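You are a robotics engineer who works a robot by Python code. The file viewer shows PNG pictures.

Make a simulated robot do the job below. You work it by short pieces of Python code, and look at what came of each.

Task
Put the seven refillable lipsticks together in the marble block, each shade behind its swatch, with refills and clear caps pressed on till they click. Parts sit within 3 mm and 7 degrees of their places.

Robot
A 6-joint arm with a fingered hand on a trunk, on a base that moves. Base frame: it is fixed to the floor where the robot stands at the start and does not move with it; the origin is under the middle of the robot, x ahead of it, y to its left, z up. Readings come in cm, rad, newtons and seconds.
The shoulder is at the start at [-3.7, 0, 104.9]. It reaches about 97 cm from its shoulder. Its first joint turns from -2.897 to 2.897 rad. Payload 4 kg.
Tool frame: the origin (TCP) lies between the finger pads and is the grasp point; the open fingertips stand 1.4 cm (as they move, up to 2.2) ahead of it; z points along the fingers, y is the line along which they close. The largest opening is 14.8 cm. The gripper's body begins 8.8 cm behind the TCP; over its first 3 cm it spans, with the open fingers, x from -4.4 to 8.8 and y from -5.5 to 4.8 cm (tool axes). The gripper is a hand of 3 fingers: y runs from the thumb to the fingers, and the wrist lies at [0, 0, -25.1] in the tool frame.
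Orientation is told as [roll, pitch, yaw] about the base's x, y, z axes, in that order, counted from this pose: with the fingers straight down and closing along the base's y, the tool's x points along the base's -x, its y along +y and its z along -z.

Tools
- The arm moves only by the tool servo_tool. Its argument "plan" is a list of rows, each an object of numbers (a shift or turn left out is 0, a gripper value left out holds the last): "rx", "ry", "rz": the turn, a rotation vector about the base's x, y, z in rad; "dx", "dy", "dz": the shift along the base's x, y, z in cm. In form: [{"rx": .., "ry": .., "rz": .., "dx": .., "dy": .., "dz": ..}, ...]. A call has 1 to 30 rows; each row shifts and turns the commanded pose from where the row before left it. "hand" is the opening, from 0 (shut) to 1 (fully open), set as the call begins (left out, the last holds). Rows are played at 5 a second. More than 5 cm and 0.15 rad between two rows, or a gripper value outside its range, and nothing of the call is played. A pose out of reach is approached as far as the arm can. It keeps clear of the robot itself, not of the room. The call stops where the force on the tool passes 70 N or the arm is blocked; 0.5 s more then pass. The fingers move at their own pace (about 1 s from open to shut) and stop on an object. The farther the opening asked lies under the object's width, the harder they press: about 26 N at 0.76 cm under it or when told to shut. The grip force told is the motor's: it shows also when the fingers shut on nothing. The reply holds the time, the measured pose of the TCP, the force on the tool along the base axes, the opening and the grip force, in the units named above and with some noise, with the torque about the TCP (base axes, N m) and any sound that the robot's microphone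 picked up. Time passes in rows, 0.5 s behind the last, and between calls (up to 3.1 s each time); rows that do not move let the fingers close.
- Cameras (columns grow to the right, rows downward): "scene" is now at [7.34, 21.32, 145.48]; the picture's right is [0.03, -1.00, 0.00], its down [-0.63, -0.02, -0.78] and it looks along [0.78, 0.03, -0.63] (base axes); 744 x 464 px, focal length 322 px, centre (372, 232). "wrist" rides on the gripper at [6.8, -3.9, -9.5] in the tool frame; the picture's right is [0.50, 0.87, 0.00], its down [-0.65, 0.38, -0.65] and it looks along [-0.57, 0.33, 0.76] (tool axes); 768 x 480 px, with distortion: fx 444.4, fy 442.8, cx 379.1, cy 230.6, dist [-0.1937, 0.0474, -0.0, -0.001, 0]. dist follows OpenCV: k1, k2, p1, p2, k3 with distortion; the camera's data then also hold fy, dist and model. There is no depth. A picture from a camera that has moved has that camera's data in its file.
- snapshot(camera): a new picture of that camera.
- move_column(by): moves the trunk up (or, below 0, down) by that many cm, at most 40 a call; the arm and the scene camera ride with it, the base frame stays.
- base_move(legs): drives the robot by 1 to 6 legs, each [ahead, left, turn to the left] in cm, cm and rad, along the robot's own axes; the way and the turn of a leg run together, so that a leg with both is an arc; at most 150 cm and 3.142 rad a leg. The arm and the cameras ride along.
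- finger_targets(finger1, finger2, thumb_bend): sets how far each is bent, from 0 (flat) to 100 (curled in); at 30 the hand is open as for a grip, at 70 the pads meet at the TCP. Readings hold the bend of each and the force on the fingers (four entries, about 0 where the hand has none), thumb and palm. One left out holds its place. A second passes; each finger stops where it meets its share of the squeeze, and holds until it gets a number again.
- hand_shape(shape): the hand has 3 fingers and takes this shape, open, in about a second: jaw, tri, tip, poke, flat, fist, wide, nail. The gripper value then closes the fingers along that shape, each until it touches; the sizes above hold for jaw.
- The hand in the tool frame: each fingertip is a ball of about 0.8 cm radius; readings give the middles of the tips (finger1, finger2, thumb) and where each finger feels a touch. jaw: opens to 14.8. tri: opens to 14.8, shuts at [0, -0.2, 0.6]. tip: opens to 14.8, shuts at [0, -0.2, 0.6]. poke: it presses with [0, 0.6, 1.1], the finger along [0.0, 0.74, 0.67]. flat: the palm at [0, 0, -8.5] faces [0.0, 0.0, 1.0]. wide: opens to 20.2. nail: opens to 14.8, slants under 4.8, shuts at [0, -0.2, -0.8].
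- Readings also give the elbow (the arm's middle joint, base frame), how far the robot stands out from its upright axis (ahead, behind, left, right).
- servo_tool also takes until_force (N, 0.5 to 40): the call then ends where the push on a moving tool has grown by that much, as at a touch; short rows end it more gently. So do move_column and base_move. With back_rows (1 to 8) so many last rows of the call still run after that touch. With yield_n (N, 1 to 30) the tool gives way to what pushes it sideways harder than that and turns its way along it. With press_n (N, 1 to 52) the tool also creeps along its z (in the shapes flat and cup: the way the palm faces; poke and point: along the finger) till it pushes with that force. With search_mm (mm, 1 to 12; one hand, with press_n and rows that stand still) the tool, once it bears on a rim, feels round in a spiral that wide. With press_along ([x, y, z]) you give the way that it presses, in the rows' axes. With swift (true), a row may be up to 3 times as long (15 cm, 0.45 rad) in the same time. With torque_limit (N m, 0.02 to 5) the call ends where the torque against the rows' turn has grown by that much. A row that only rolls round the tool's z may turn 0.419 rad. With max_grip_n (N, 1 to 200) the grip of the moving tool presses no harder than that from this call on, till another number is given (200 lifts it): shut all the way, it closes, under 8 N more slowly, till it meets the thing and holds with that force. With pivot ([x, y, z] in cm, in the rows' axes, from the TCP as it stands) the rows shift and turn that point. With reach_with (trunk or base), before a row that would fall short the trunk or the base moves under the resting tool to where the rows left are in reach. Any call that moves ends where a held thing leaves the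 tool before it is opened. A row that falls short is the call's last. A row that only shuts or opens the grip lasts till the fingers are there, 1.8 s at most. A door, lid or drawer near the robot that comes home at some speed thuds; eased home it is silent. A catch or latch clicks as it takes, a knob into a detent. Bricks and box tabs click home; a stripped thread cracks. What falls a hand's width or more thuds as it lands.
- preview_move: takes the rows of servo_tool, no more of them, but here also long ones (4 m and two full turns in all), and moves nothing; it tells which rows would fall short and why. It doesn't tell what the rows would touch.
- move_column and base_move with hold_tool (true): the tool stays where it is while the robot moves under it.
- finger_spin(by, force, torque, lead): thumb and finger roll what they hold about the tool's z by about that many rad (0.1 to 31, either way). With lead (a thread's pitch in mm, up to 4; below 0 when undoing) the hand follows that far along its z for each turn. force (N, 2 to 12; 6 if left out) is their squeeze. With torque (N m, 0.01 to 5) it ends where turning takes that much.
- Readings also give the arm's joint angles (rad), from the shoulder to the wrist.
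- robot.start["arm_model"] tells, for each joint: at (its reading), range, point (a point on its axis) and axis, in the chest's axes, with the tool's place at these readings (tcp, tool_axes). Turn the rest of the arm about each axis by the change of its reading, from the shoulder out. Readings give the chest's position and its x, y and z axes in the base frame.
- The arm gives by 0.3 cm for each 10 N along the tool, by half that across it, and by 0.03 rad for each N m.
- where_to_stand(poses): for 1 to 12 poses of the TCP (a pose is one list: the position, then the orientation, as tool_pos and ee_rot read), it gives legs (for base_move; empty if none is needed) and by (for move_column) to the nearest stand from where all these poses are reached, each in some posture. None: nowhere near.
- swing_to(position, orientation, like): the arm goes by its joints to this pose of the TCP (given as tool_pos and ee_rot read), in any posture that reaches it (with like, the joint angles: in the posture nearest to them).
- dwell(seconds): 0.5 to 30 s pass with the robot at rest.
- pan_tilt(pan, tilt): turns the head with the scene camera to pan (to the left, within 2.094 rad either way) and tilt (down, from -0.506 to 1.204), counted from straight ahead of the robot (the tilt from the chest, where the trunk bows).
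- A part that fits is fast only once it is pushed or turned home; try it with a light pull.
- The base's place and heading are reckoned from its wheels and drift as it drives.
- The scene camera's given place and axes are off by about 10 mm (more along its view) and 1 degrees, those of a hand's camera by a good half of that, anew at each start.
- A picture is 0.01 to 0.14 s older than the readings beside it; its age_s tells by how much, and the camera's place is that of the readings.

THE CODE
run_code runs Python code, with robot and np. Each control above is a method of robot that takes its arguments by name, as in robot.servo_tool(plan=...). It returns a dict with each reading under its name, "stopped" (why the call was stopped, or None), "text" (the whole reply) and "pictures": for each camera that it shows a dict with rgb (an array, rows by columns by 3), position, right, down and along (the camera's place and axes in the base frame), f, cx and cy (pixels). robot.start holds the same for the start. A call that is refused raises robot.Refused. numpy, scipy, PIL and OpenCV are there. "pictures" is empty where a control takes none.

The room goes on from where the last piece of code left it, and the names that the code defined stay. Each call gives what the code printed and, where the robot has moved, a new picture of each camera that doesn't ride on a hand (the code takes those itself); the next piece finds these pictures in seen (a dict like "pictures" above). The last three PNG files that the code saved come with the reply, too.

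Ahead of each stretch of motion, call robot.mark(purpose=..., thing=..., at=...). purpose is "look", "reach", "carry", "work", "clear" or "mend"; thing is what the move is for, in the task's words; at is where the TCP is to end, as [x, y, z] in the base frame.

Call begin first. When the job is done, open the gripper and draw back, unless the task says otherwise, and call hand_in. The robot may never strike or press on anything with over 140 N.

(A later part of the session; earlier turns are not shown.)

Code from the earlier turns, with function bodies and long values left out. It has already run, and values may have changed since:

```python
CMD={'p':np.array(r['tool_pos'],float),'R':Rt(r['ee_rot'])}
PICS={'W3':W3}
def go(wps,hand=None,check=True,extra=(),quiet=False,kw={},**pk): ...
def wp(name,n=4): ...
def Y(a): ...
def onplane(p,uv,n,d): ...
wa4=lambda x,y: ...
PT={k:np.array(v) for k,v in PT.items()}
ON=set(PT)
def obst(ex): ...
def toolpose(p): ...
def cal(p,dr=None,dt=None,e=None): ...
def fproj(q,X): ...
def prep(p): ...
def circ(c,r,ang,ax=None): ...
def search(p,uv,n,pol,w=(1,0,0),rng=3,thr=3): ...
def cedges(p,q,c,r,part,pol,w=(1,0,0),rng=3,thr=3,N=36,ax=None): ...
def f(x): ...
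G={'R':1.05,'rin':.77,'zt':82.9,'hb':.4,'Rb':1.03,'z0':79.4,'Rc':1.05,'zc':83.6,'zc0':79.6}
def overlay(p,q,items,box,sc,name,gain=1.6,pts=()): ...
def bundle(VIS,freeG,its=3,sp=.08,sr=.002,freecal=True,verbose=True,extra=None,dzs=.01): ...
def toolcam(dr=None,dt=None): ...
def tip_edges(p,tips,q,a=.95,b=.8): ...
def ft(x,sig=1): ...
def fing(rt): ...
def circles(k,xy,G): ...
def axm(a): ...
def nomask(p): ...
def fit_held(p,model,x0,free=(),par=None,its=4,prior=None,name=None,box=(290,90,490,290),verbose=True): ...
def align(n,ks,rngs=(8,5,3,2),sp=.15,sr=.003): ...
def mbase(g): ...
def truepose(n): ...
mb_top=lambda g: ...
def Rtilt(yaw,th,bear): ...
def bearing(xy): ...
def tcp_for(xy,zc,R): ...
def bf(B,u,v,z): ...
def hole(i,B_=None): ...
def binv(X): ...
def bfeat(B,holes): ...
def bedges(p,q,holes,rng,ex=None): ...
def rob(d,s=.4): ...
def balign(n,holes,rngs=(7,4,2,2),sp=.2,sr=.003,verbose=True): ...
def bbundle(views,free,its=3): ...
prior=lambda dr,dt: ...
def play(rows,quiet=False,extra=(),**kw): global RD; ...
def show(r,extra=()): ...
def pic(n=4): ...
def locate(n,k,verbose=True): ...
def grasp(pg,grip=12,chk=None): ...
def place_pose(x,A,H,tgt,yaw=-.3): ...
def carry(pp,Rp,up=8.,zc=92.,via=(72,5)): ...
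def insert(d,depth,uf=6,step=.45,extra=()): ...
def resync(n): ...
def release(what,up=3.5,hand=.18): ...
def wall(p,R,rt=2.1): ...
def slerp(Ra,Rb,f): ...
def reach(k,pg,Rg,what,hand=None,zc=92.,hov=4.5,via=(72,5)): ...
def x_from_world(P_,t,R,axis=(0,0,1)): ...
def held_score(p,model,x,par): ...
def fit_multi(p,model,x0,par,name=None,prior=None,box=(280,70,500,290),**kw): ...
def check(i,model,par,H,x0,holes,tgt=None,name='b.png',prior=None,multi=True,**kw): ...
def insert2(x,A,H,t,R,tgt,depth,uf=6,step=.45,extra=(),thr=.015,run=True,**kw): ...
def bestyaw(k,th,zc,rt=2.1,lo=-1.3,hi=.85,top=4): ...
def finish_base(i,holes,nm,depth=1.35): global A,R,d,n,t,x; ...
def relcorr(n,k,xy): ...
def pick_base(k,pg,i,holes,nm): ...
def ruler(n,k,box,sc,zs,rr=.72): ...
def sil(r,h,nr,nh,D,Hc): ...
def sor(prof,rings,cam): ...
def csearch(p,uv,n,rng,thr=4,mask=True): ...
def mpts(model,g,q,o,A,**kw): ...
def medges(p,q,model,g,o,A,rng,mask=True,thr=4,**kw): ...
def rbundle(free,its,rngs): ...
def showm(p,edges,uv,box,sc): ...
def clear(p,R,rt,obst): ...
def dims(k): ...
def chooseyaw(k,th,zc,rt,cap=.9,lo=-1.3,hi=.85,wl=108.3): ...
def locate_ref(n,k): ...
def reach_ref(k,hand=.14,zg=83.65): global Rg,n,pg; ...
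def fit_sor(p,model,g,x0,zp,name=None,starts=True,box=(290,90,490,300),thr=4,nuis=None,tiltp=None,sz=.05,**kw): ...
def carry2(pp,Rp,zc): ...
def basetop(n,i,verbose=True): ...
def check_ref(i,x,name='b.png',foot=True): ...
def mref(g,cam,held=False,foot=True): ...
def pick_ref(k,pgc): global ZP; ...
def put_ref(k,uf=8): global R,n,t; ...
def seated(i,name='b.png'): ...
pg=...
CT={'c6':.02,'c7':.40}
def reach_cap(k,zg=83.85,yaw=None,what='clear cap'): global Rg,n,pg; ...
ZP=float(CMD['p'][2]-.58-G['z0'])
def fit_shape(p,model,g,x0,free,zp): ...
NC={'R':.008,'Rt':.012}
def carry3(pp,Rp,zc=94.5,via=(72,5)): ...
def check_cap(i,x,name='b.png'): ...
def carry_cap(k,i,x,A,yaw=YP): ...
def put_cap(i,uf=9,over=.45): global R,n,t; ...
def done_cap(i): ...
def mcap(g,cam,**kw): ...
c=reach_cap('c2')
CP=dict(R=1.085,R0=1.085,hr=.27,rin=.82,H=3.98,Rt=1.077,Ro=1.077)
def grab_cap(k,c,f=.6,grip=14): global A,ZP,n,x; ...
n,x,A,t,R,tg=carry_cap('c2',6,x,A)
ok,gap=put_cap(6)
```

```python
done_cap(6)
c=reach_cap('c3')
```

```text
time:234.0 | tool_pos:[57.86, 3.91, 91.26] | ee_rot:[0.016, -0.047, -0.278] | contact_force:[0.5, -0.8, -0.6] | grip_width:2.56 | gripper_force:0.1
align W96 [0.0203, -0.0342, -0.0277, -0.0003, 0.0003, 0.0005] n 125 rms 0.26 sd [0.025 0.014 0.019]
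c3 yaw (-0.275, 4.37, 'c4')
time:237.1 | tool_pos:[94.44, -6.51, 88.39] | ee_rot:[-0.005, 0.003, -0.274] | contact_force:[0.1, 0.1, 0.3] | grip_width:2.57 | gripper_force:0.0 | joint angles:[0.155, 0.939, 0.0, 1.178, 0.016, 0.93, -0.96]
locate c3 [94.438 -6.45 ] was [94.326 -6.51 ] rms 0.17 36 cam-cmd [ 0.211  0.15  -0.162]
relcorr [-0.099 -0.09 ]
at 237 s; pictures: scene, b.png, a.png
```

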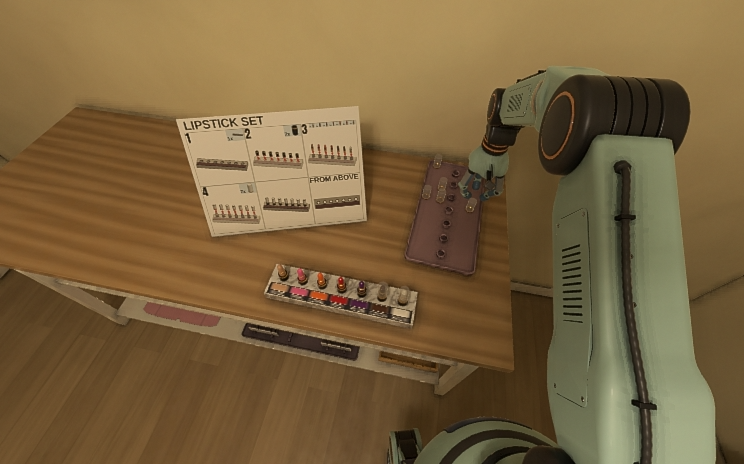

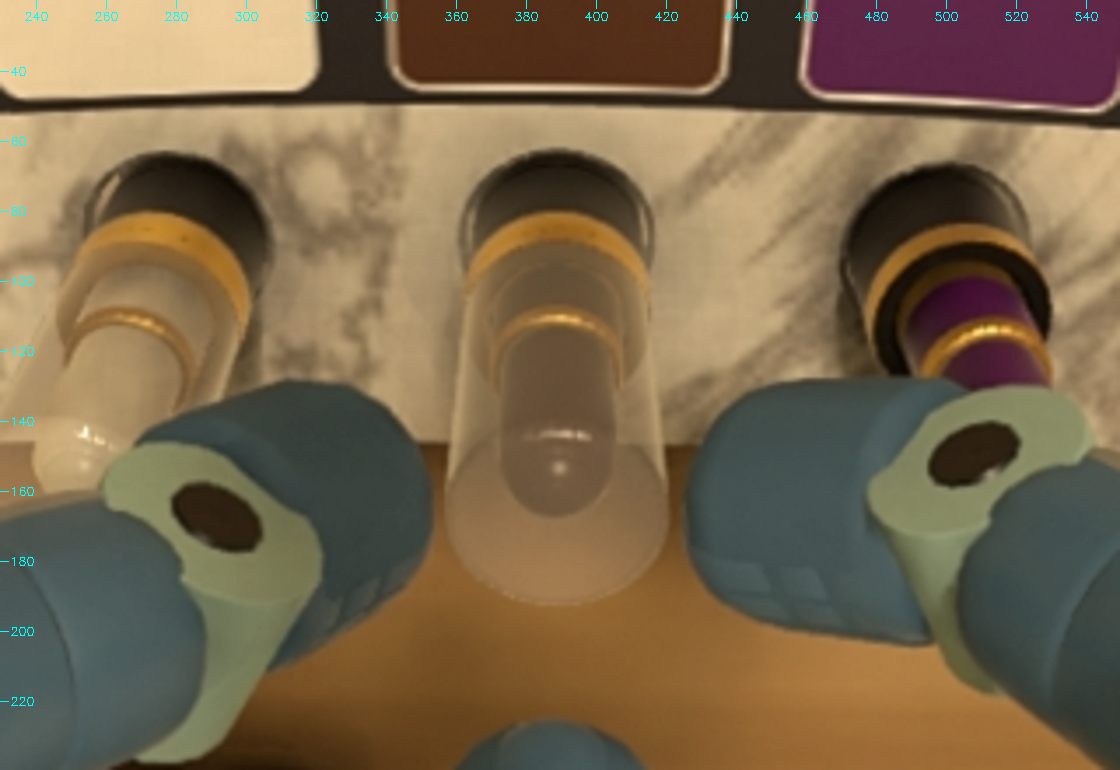

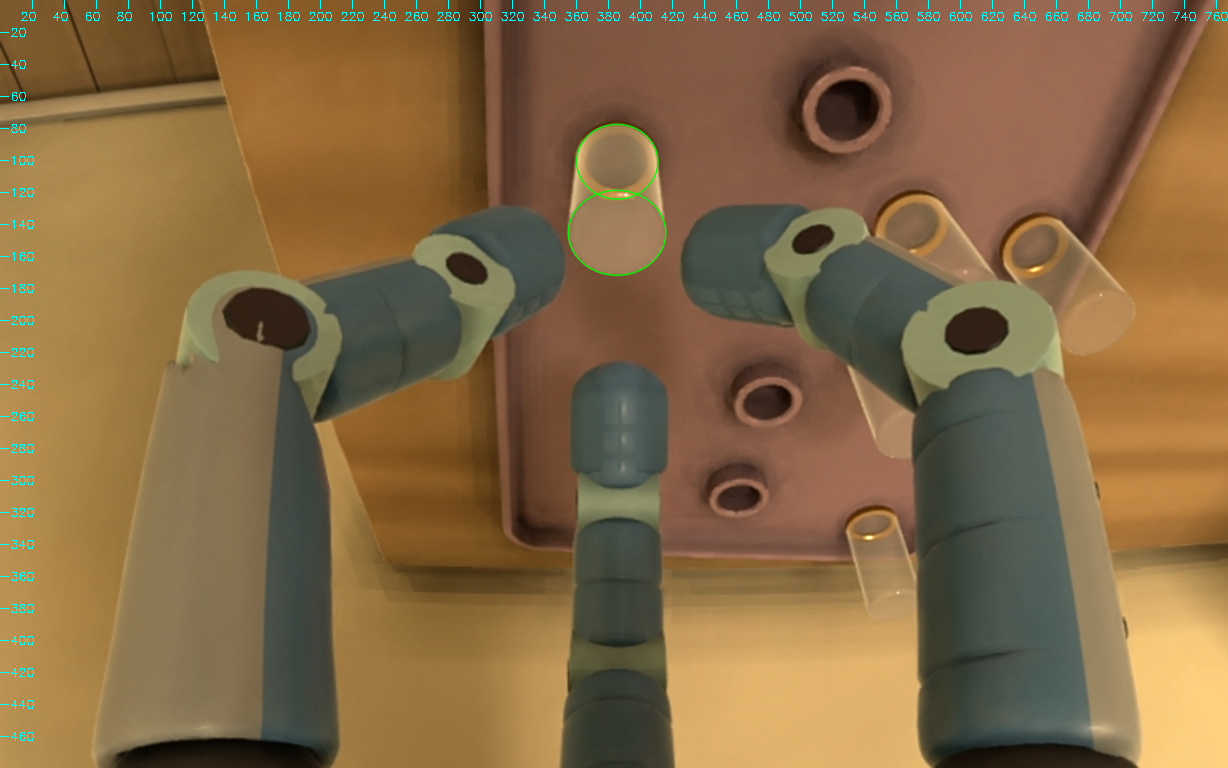

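```python
r=grab_cap('c3',c,f=.5)
assert 1.5<r['grip_width']<1.95 and np.abs(x[3:5]).max()<.12
n,x,A,t,R,tg=carry_cap('c3',5,x,A)
```

```text
time:239.1 | tool_pos:[94.33, -6.51, 84.42] | ee_rot:[-0.005, 0.001, -0.274] | contact_force:[-0.5, -0.5, 0.2] | grip_width:1.78 | gripper_force:13.6 | finger forces:[8.9, 9.3, 0.0, 0.0, 9.1, 0.0]
   >> mean force: [-0.23, -0.02, 0.03]
   >> touch: [[0.94, 0.59, 0.49], [-0.86, 0.48, 0.54], [-0.03, -0.97, 0.51]]
x0 [-0.035  0.057  3.62  -0.     0.   ]
held foot [ 0.128 -0.032  3.551  0.033 -0.003  1.087  1.078] sd [0.017 0.012 0.034 0.004 0.005] score 66.3 of 91 grip h 2.97 prior 3.04
time:242.8 | tool_pos:[56.99, 8.54, 92.47] | ee_rot:[0.033, 0.004, -0.277] | contact_force:[-0.6, -0.3, 0.1] | grip_width:1.83 | gripper_force:14.0 | joint angles:[-0.51, 0.442, 0.0, 2.098, -0.077, 0.487, -0.218]
   >> touch: [[0.96, 0.61, 0.53], [-0.89, 0.52, 0.5], [0.03, -1.02, 0.46]]
align W99 [-0.0456, -0.124, 0.0916, -0.001, -0.0, 0.0014] n 134 rms 0.26 sd [0.028 0.015 0.016]
held foot [ 0.164 -0.006  3.528  0.024  0.019  1.085  1.081] sd [0.015 0.012 0.033 0.004 0.005] score 66.8 of 91 grip h 2.95 prior 3.04
base top - hole [0.058 0.006] 36 rms 0.34
true-cmd [-0.007  0.099 -0.028] foot [56.885  8.74  88.994] target-foot [ 0.002 -0.133 -4.296] axis [ 0.019 -0.014  1.   ] earlier [0.09  0.008]
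at 243 s; pictures: scene, a.png, b.png
```

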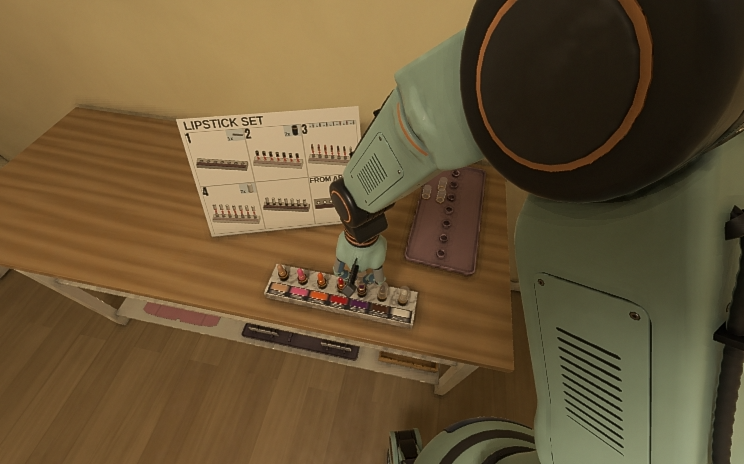

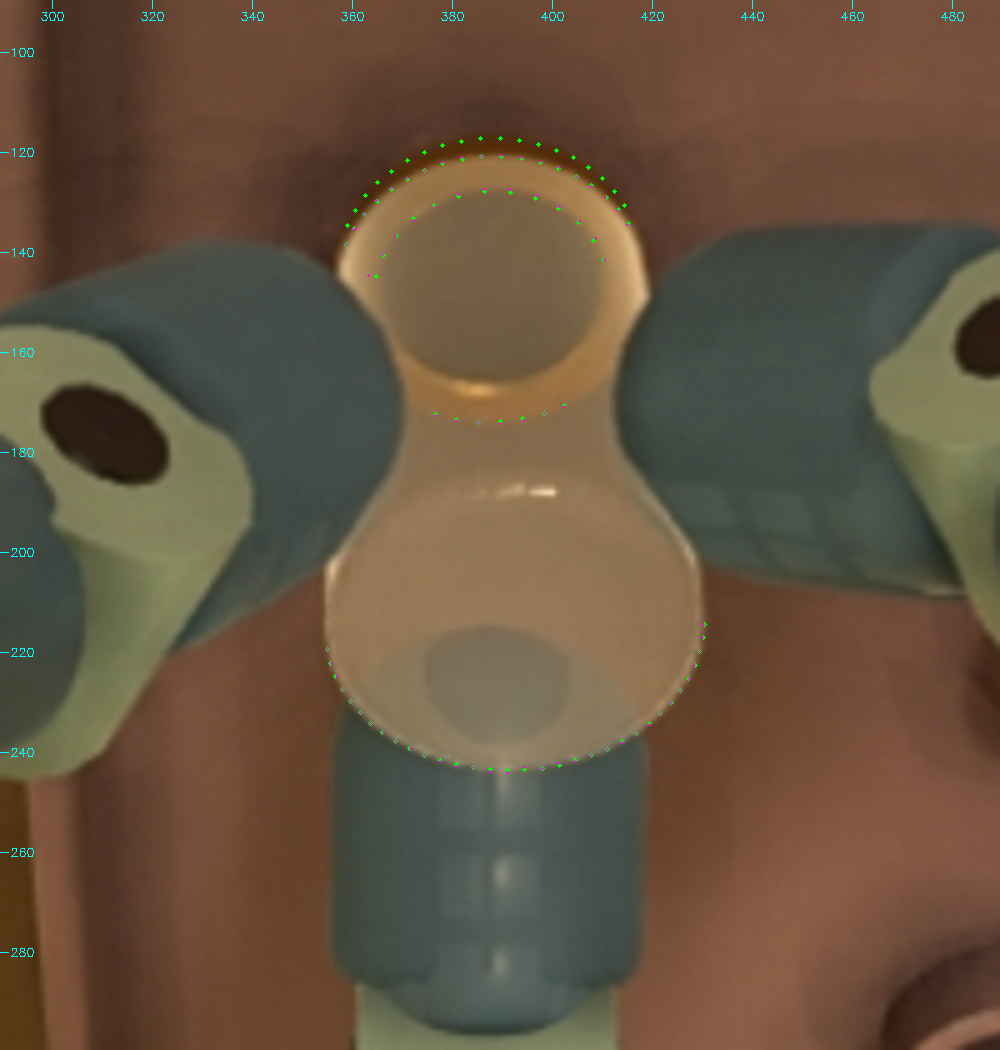

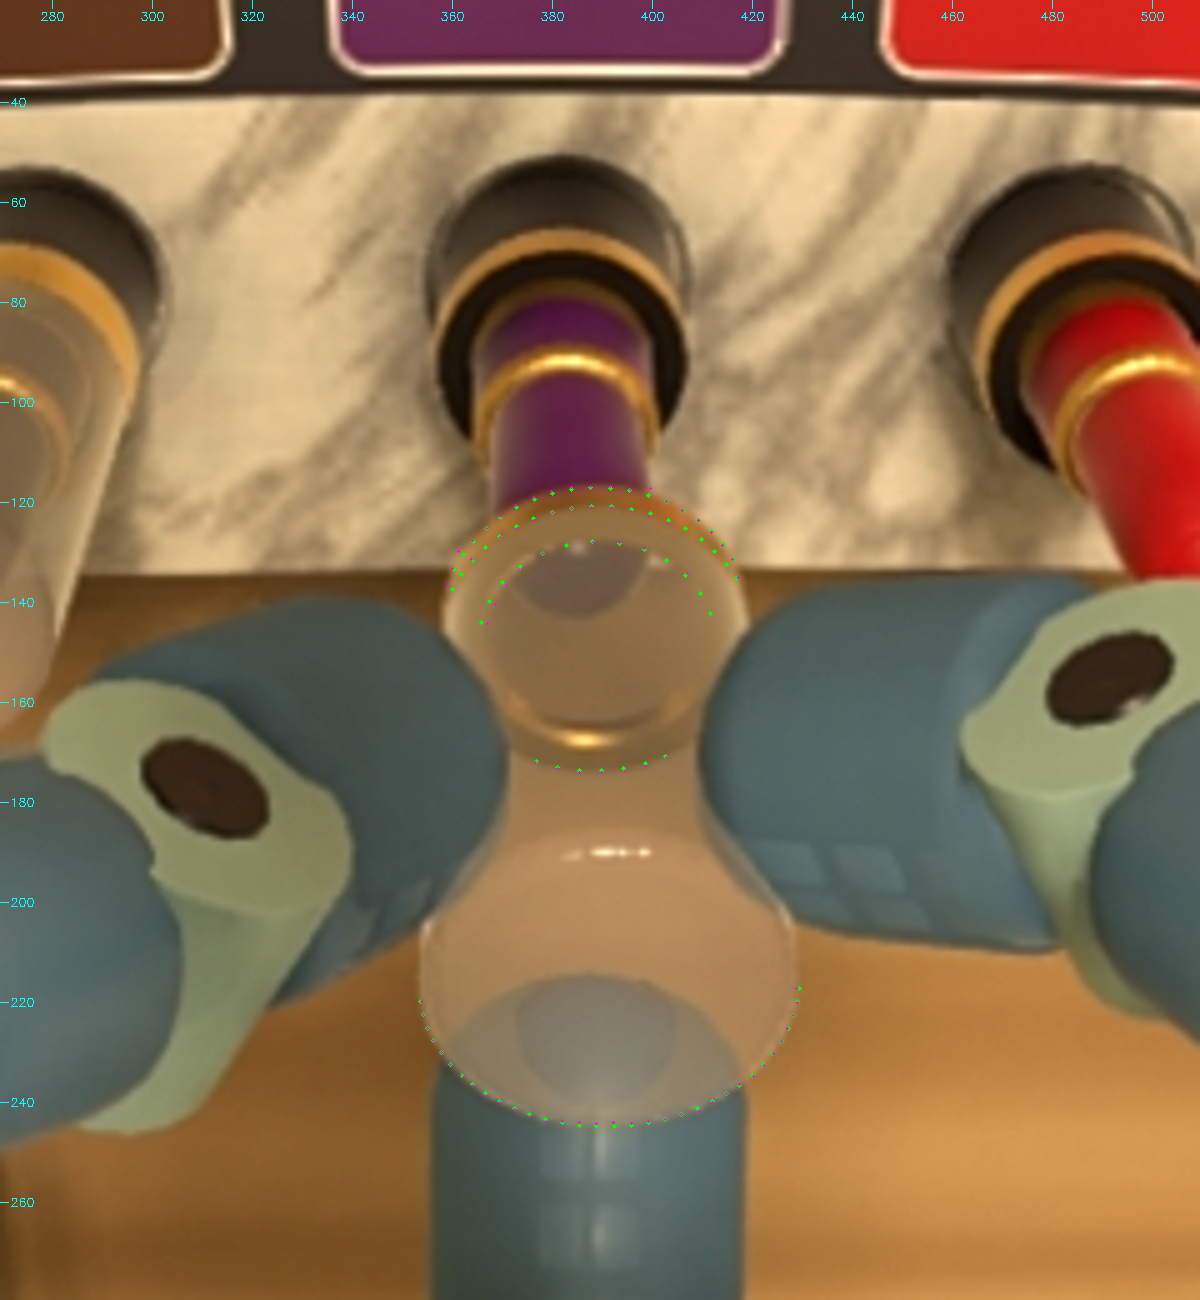

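```python
ok,gap=put_cap(5);print(ok,gap)
if ok and gap<.22:
    done_cap(5)
    print(ON)
    for k in ['c4','c5','c6']: chooseyaw(k,CT.get(k,0),83.85,2.15)
```

```text
corr [-0.064 -0.083 -4.292] [-0.014 -0.019  0.   ]
time:245.8 | tool_pos:[57.01, 8.4, 88.48] | ee_rot:[0.026, -0.015, -0.278] | contact_force:[-0.6, 0.8, 4.0] | grip_width:1.86 | gripper_force:13.7 | finger forces:[13.6, 12.4, 0.1, 0.1, 13.0, 0.0]
   >> touch: [[0.89, 0.54, 0.49], [-0.97, 0.5, 0.5], [0.0, -0.87, 0.43]]
   >> heard: snap
   >> stopped in row 11: the force on the tool changed by as much as was asked; the commanded pose now lies on the row's line, as far along as the tool got
align W100 [-0.0069, 0.035, -0.0417, 0.0, 0.0003, 0.0015] n 136 rms 0.24 sd [0.016 0.01  0.012]
gap 0.1327380346432392
True 0.1327380346432392
time:247.8 | tool_pos:[57.02, 8.4, 91.46] | ee_rot:[0.026, -0.016, -0.276] | contact_force:[0.1, -0.3, -0.6] | grip_width:2.71 | gripper_force:0.0
align W101 [0.0898, -0.1049, 0.0531, 0.0001, 0.0005, 0.0004] n 143 rms 0.25 sd [0.024 0.013 0.015]
{'c6', 'c7', 'c5', 'c4'}
c4 yaw (0.425, 0.87, 'c6')
c5 yaw (-0.625, 0.9, 'c4')
c6 yaw (-0.425, 0.93, 'c5')
at 248 s; pictures: scene, c.png, b.png
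```

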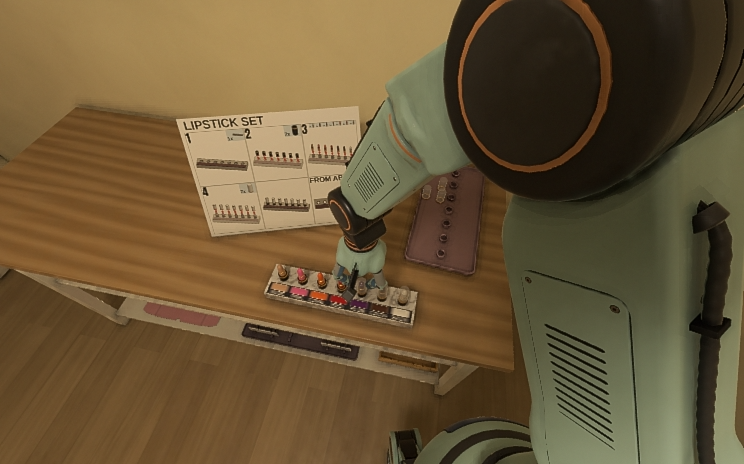

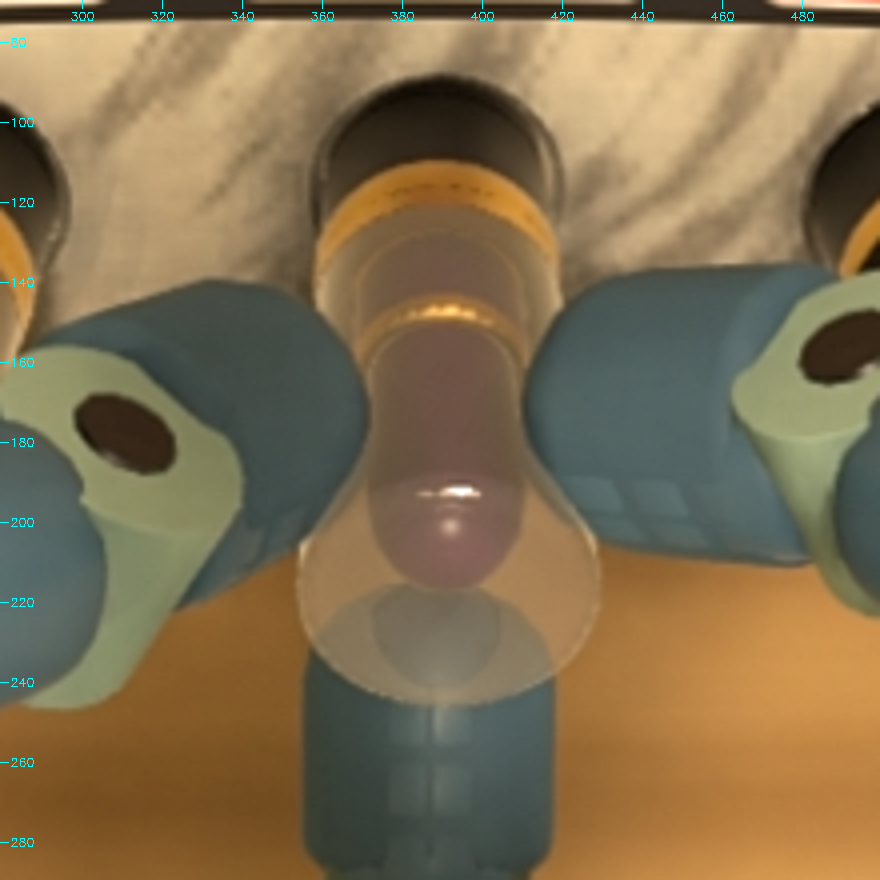

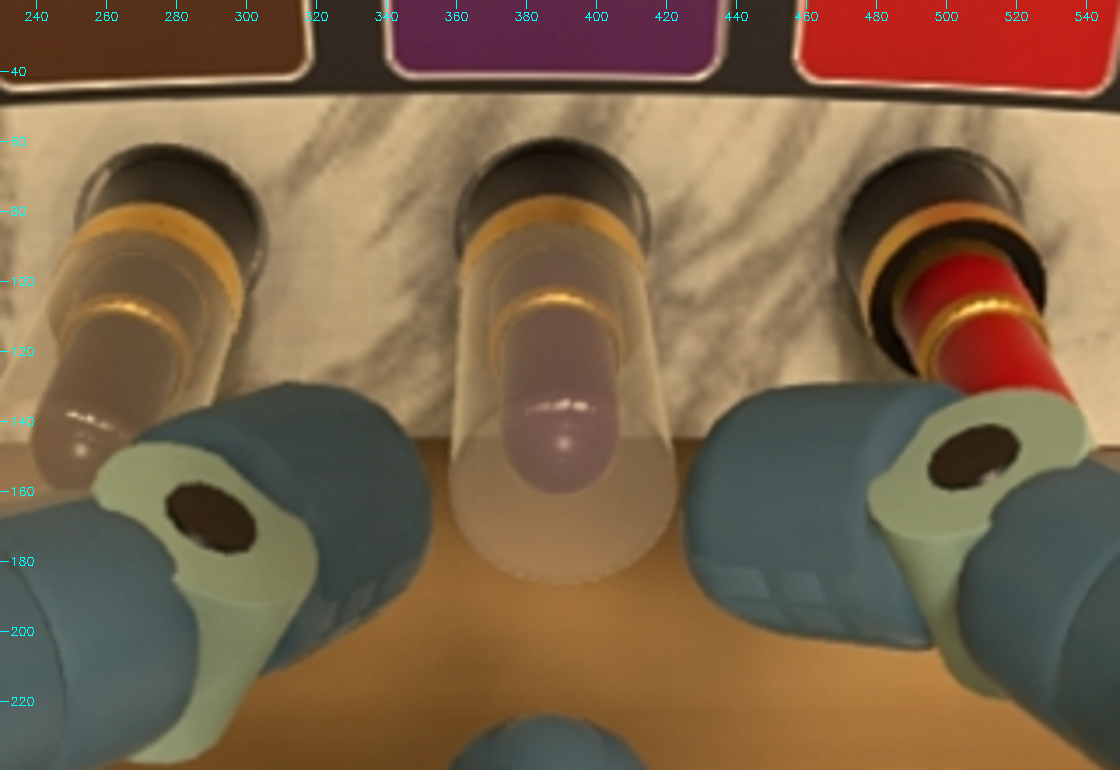

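```python
import itertools
ON0=set(ON)
for order in itertools.permutations(['c4','c5','c6']):
    ON.clear();ON.update(ON0);print(order)
    for k in order:
        chooseyaw(k,CT.get(k,0),83.85,2.15,cap=1.1);ON.discard(k)
ON.clear();ON.update(ON0)
```

```text
('c4', 'c5', 'c6')
c4 yaw (0.425, 0.87, 'c6')
c5 yaw (-0.275, 2.22, 'c6')
c6 yaw (-0.275, 3.95, 'c7')
('c4', 'c6', 'c5')
c4 yaw (0.425, 0.87, 'c6')
c6 yaw (-0.5, 1.14, 'c5')
c5 yaw (-0.275, 7.05, 'c7')
('c5', 'c4', 'c6')
c5 yaw (-0.675, 0.98, 'c6')
c4 yaw (0.5, 1.11, 'c6')
c6 yaw (-0.275, 3.95, 'c7')
('c5', 'c6', 'c4')
c5 yaw (-0.675, 0.98, 'c6')
c6 yaw (-0.275, 1.89, 'c4')
c4 yaw (-0.275, 7.57, 'c7')
('c6', 'c4', 'c5')
c6 yaw (-0.5, 1.14, 'c5')
c4 yaw (-0.075, 1.1, 'c5')
c5 yaw (-0.275, 7.05, 'c7')
('c6', 'c5', 'c4')
c6 yaw (-0.5, 1.14, 'c5')
c5 yaw (-0.7, 1.12, 'c4')
c4 yaw (-0.275, 7.57, 'c7')
at 248 s; pictures: none, as the robot has not moved
```

```python
c=reach_cap('c5',yaw=-.675)
for k in ['c4','c6']:
    try: print(k,locate(n,k))
    except Exception as e: print(k,e)
```

```text
time:250.7 | tool_pos:[93.24, 6.42, 88.33] | ee_rot:[-0.003, 0.004, -0.677] | contact_force:[0.0, 0.5, 0.0] | grip_width:2.72 | gripper_force:0.0 | joint angles:[-0.026, 1.086, 0.0, 0.862, 0.0, 1.1, -0.367]
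locate c5 [93.168  6.496] was [93.272  6.427] rms 0.24 36 cam-cmd [-0.024  0.018 -0.096]
relcorr [-0.08   0.051]
locate c4 [93.778  2.273] was [93.87   2.211] rms 0.08 17 cam-cmd [-0.024  0.018 -0.096]
c4 [93.778  2.273]
locate c6 [98.137  3.402] was [98.258  3.345] rms 0.16 23 cam-cmd [-0.024  0.018 -0.096]
c6 [98.137  3.402]
at 251 s; pictures: scene, a.png
```

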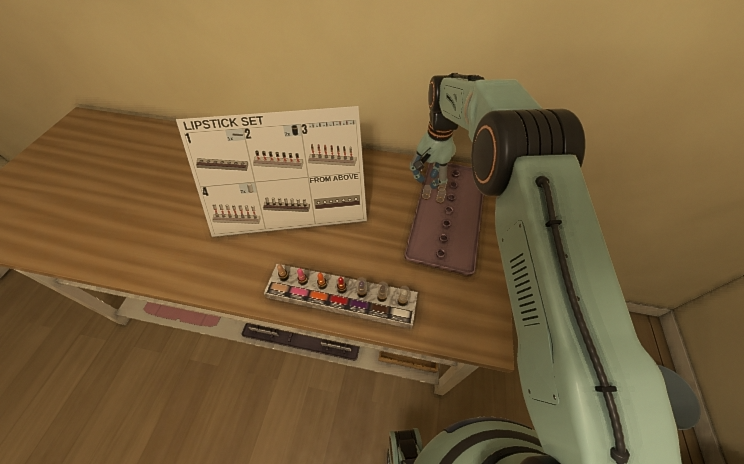

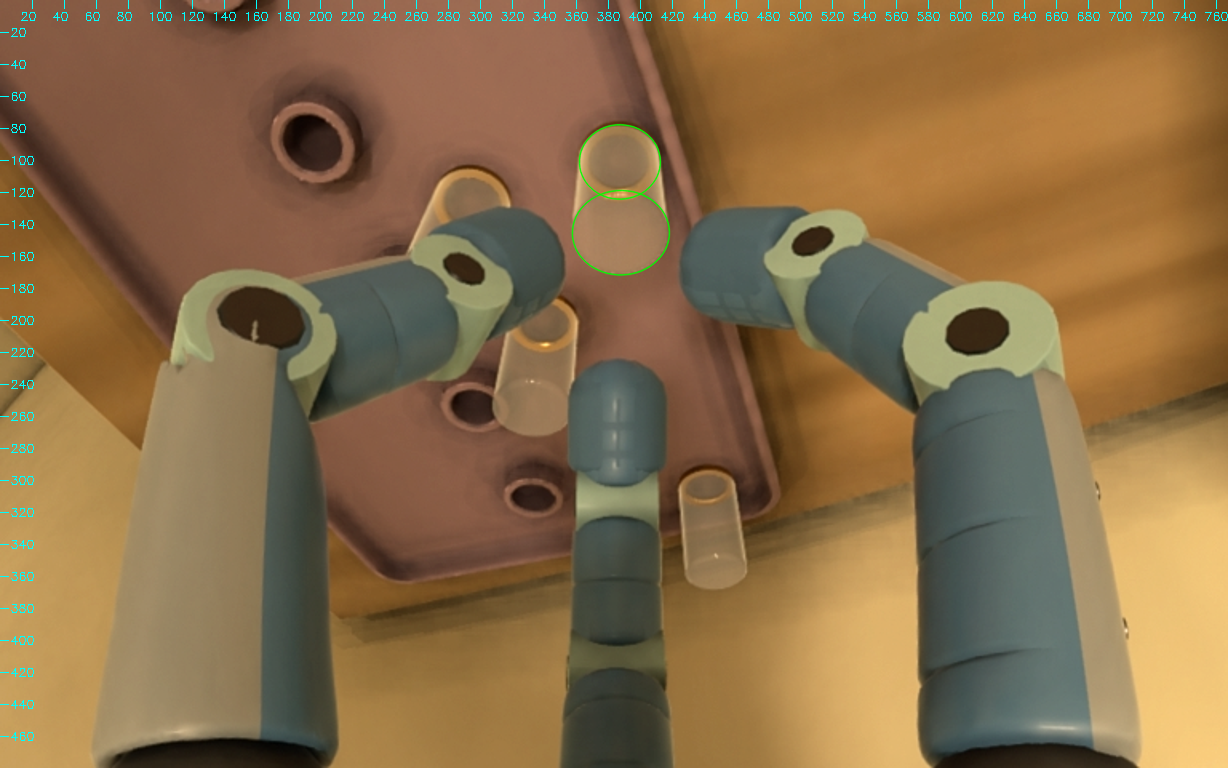

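```python
r=grab_cap('c5',c,f=.5)
assert 1.5<r['grip_width']<1.95 and np.abs(x[3:5]).max()<.12
n,x,A,t,R,tg=carry_cap('c5',4,x,A)
```

```text
time:252.8 | tool_pos:[93.26, 6.36, 84.34] | ee_rot:[-0.001, 0.004, -0.677] | contact_force:[0.2, 0.4, 1.2] | grip_width:1.81 | gripper_force:9.1 | finger forces:[7.5, 7.7, 0.0, 0.0, 7.1, 0.2]
   >> mean force: [0.03, -0.25, 0.15]
   >> touch: [[0.92, 0.57, 0.5], [-0.88, 0.45, 0.61], [0.01, -1.12, 0.44]]
x0 [-0.047  0.005  3.62   0.     0.   ]
held foot [ 0.135 -0.085  3.567  0.003  0.017  1.088  1.078] sd [0.017 0.012 0.034 0.004 0.005] score 67.5 of 91 grip h 2.989 prior 3.04
time:256.3 | tool_pos:[55.73, 13.26, 92.53] | ee_rot:[0.002, -0.018, -0.279] | contact_force:[-0.8, 0.2, -0.2] | grip_width:1.91 | gripper_force:9.5 | joint angles:[-0.6, 0.515, 0.0, 1.953, -0.126, 0.592, -0.086]
   >> touch: [[0.98, 0.46, 0.45], [-0.88, 0.4, 0.48], [0.01, -1.15, 0.55]]
align W104 [-0.0567, 0.0156, 0.0743, 0.0013, 0.0006, 0.0006] n 145 rms 0.32 sd [0.028 0.015 0.013]
held foot [ 0.175 -0.067  3.542 -0.001  0.026  1.088  1.079] sd [0.015 0.011 0.032 0.004 0.005] score 71.8 of 91 grip h 2.965 prior 3.04
base top - hole [ 0.029 -0.048] 36 rms 0.34
true-cmd [-0.01   0.07  -0.021] foot [55.655 13.332 89.002] target-foot [ 0.018 -0.101 -4.304] axis [ 0.01  -0.006  1.   ] earlier [ 0.064 -0.046]
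at 256 s; pictures: scene, a.png, b.png
```

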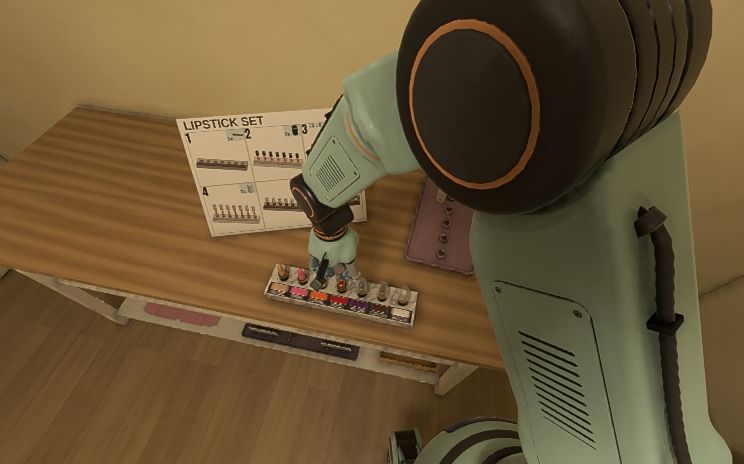

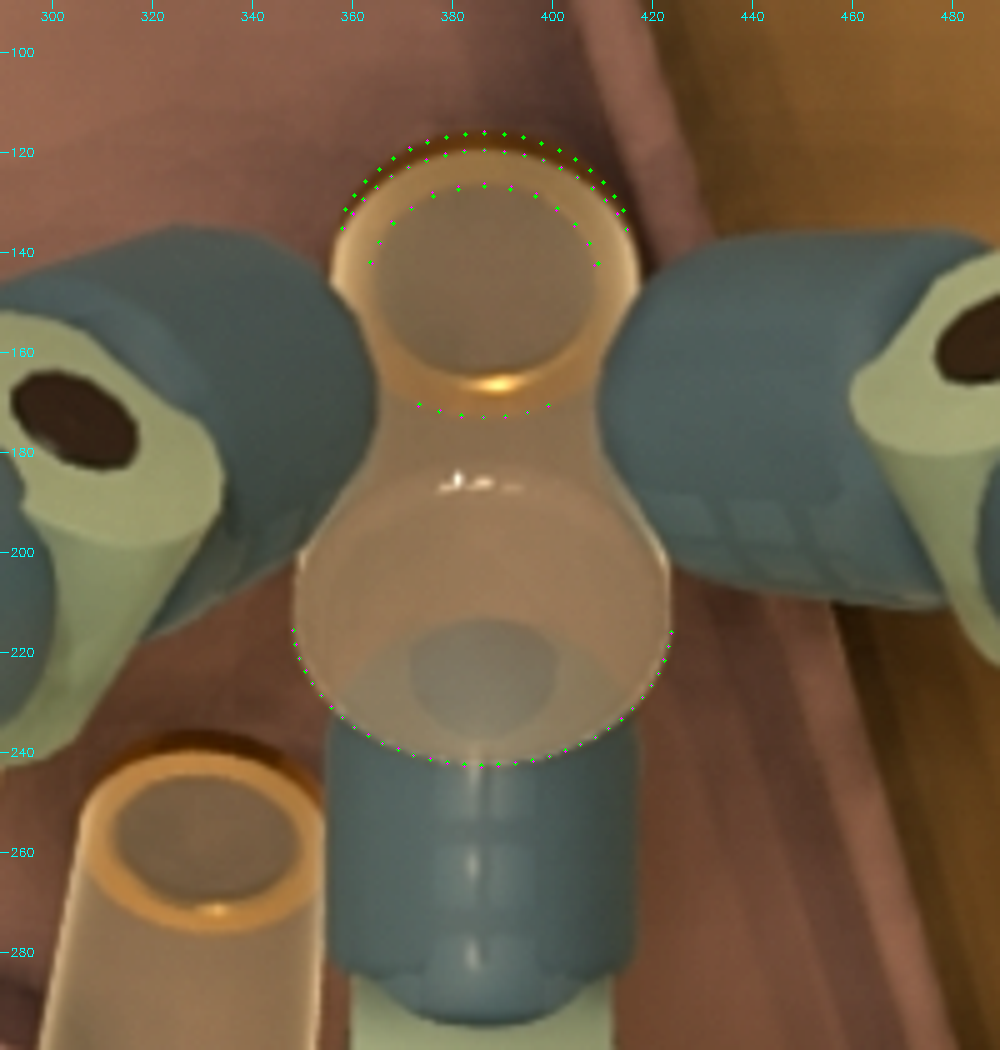

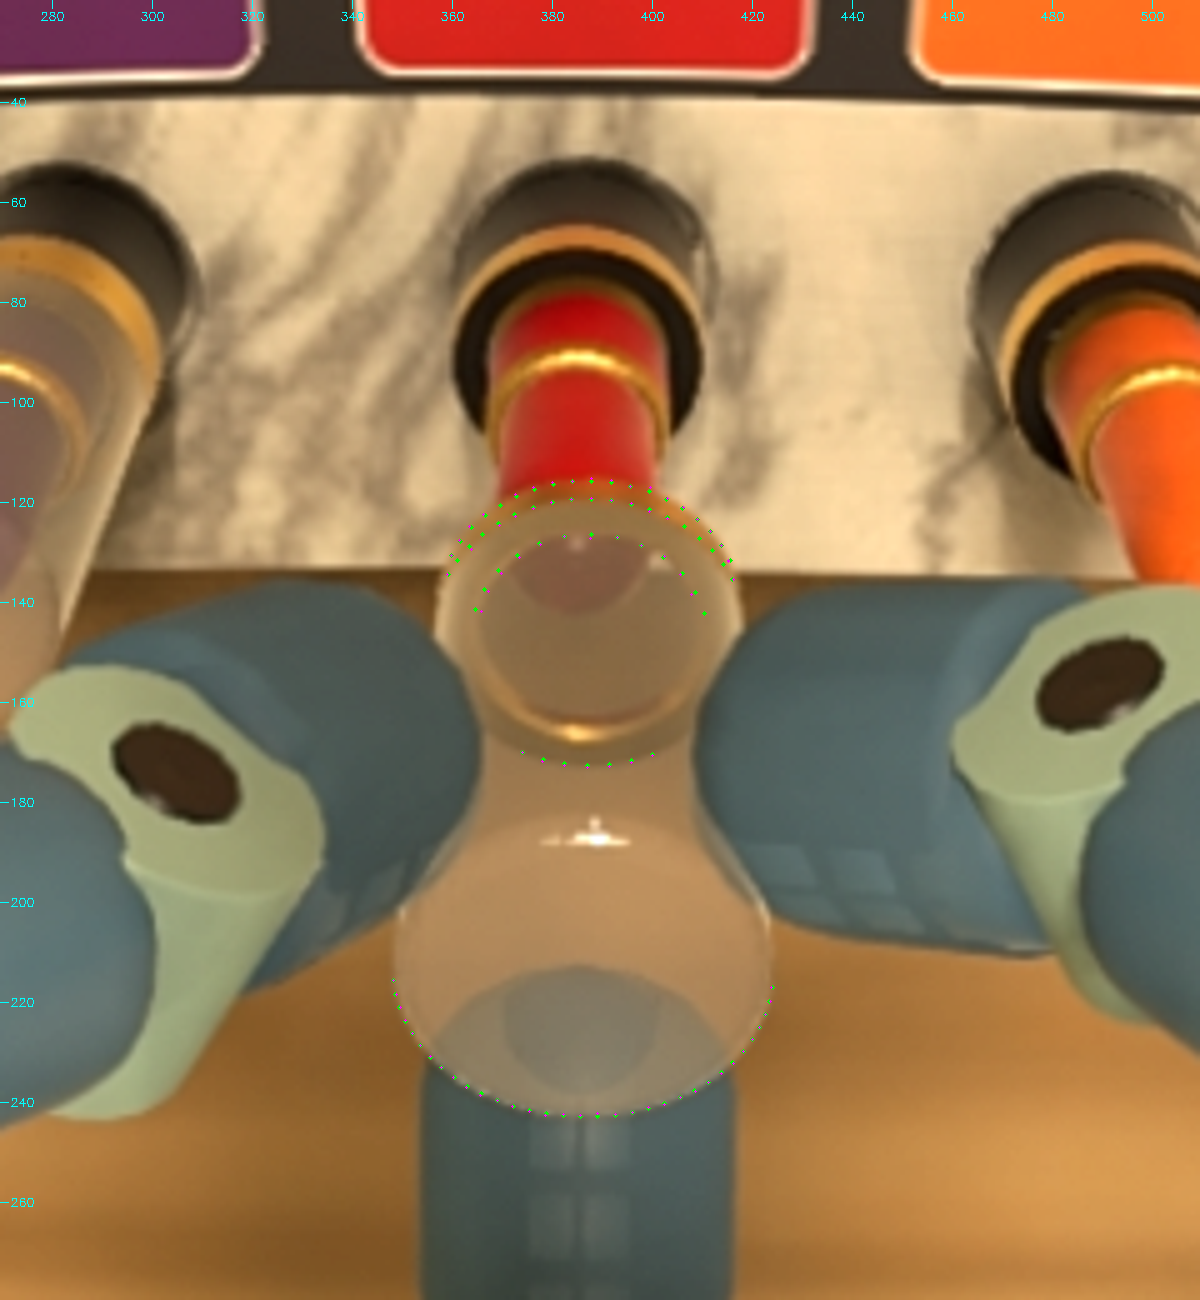

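```python
ok,gap=put_cap(4);print(ok,gap)
if ok and gap<.22:
    done_cap(4)
    c=reach_cap('c6')
```

```text
corr [ 0.018 -0.101 -4.304] [0. 0. 0.]
time:259.3 | tool_pos:[55.81, 13.19, 88.44] | ee_rot:[0.002, -0.016, -0.279] | contact_force:[0.3, 0.2, 3.2] | grip_width:2.05 | gripper_force:13.6 | finger forces:[11.7, 12.1, 0.0, 0.1, 12.9, 0.1]
   >> touch: [[0.81, 0.55, 0.53], [-0.95, 0.43, 0.48], [0.04, -1.17, 0.43]]
   >> heard: snap
   >> stopped in row 11: the force on the tool changed by as much as was asked; the commanded pose now lies on the row's line, as far along as the tool got
align W105 [-0.0236, -0.0116, -0.0154, 0.0031, 0.0012, 0.001] n 151 rms 0.22 sd [0.015 0.009 0.011]
gap 0.08534678664823048
True 0.08534678664823048
time:261.2 | tool_pos:[55.8, 13.24, 91.29] | ee_rot:[0.002, -0.018, -0.279] | contact_force:[0.0, 0.5, 0.1] | grip_width:2.45 | gripper_force:0.0
align W106 [0.0405, -0.1254, 0.128, 0.0013, 0.0011, -0.001] n 166 rms 0.27 sd [0.024 0.012 0.012]
c6 yaw (-0.275, 1.89, 'c4')
time:264.8 | tool_pos:[98.22, 3.08, 88.55] | ee_rot:[0.006, -0.014, -0.281] | contact_force:[-0.2, 0.7, 1.1] | grip_width:2.46 | gripper_force:0.1 | joint angles:[0.045, 1.203, 0.0, 0.613, 0.0, 1.211, -0.834]
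   >> touch: [[1.02, 0.54, 0.49], -, [0.07, -1.09, 0.56]]
locate c6 [98.16   3.411] was [98.258  3.345] rms 0.08 18 cam-cmd [-0.107  0.029 -0.068]
relcorr [0.008 0.037]
at 265 s; pictures: scene, c.png, b.png, a.png
```

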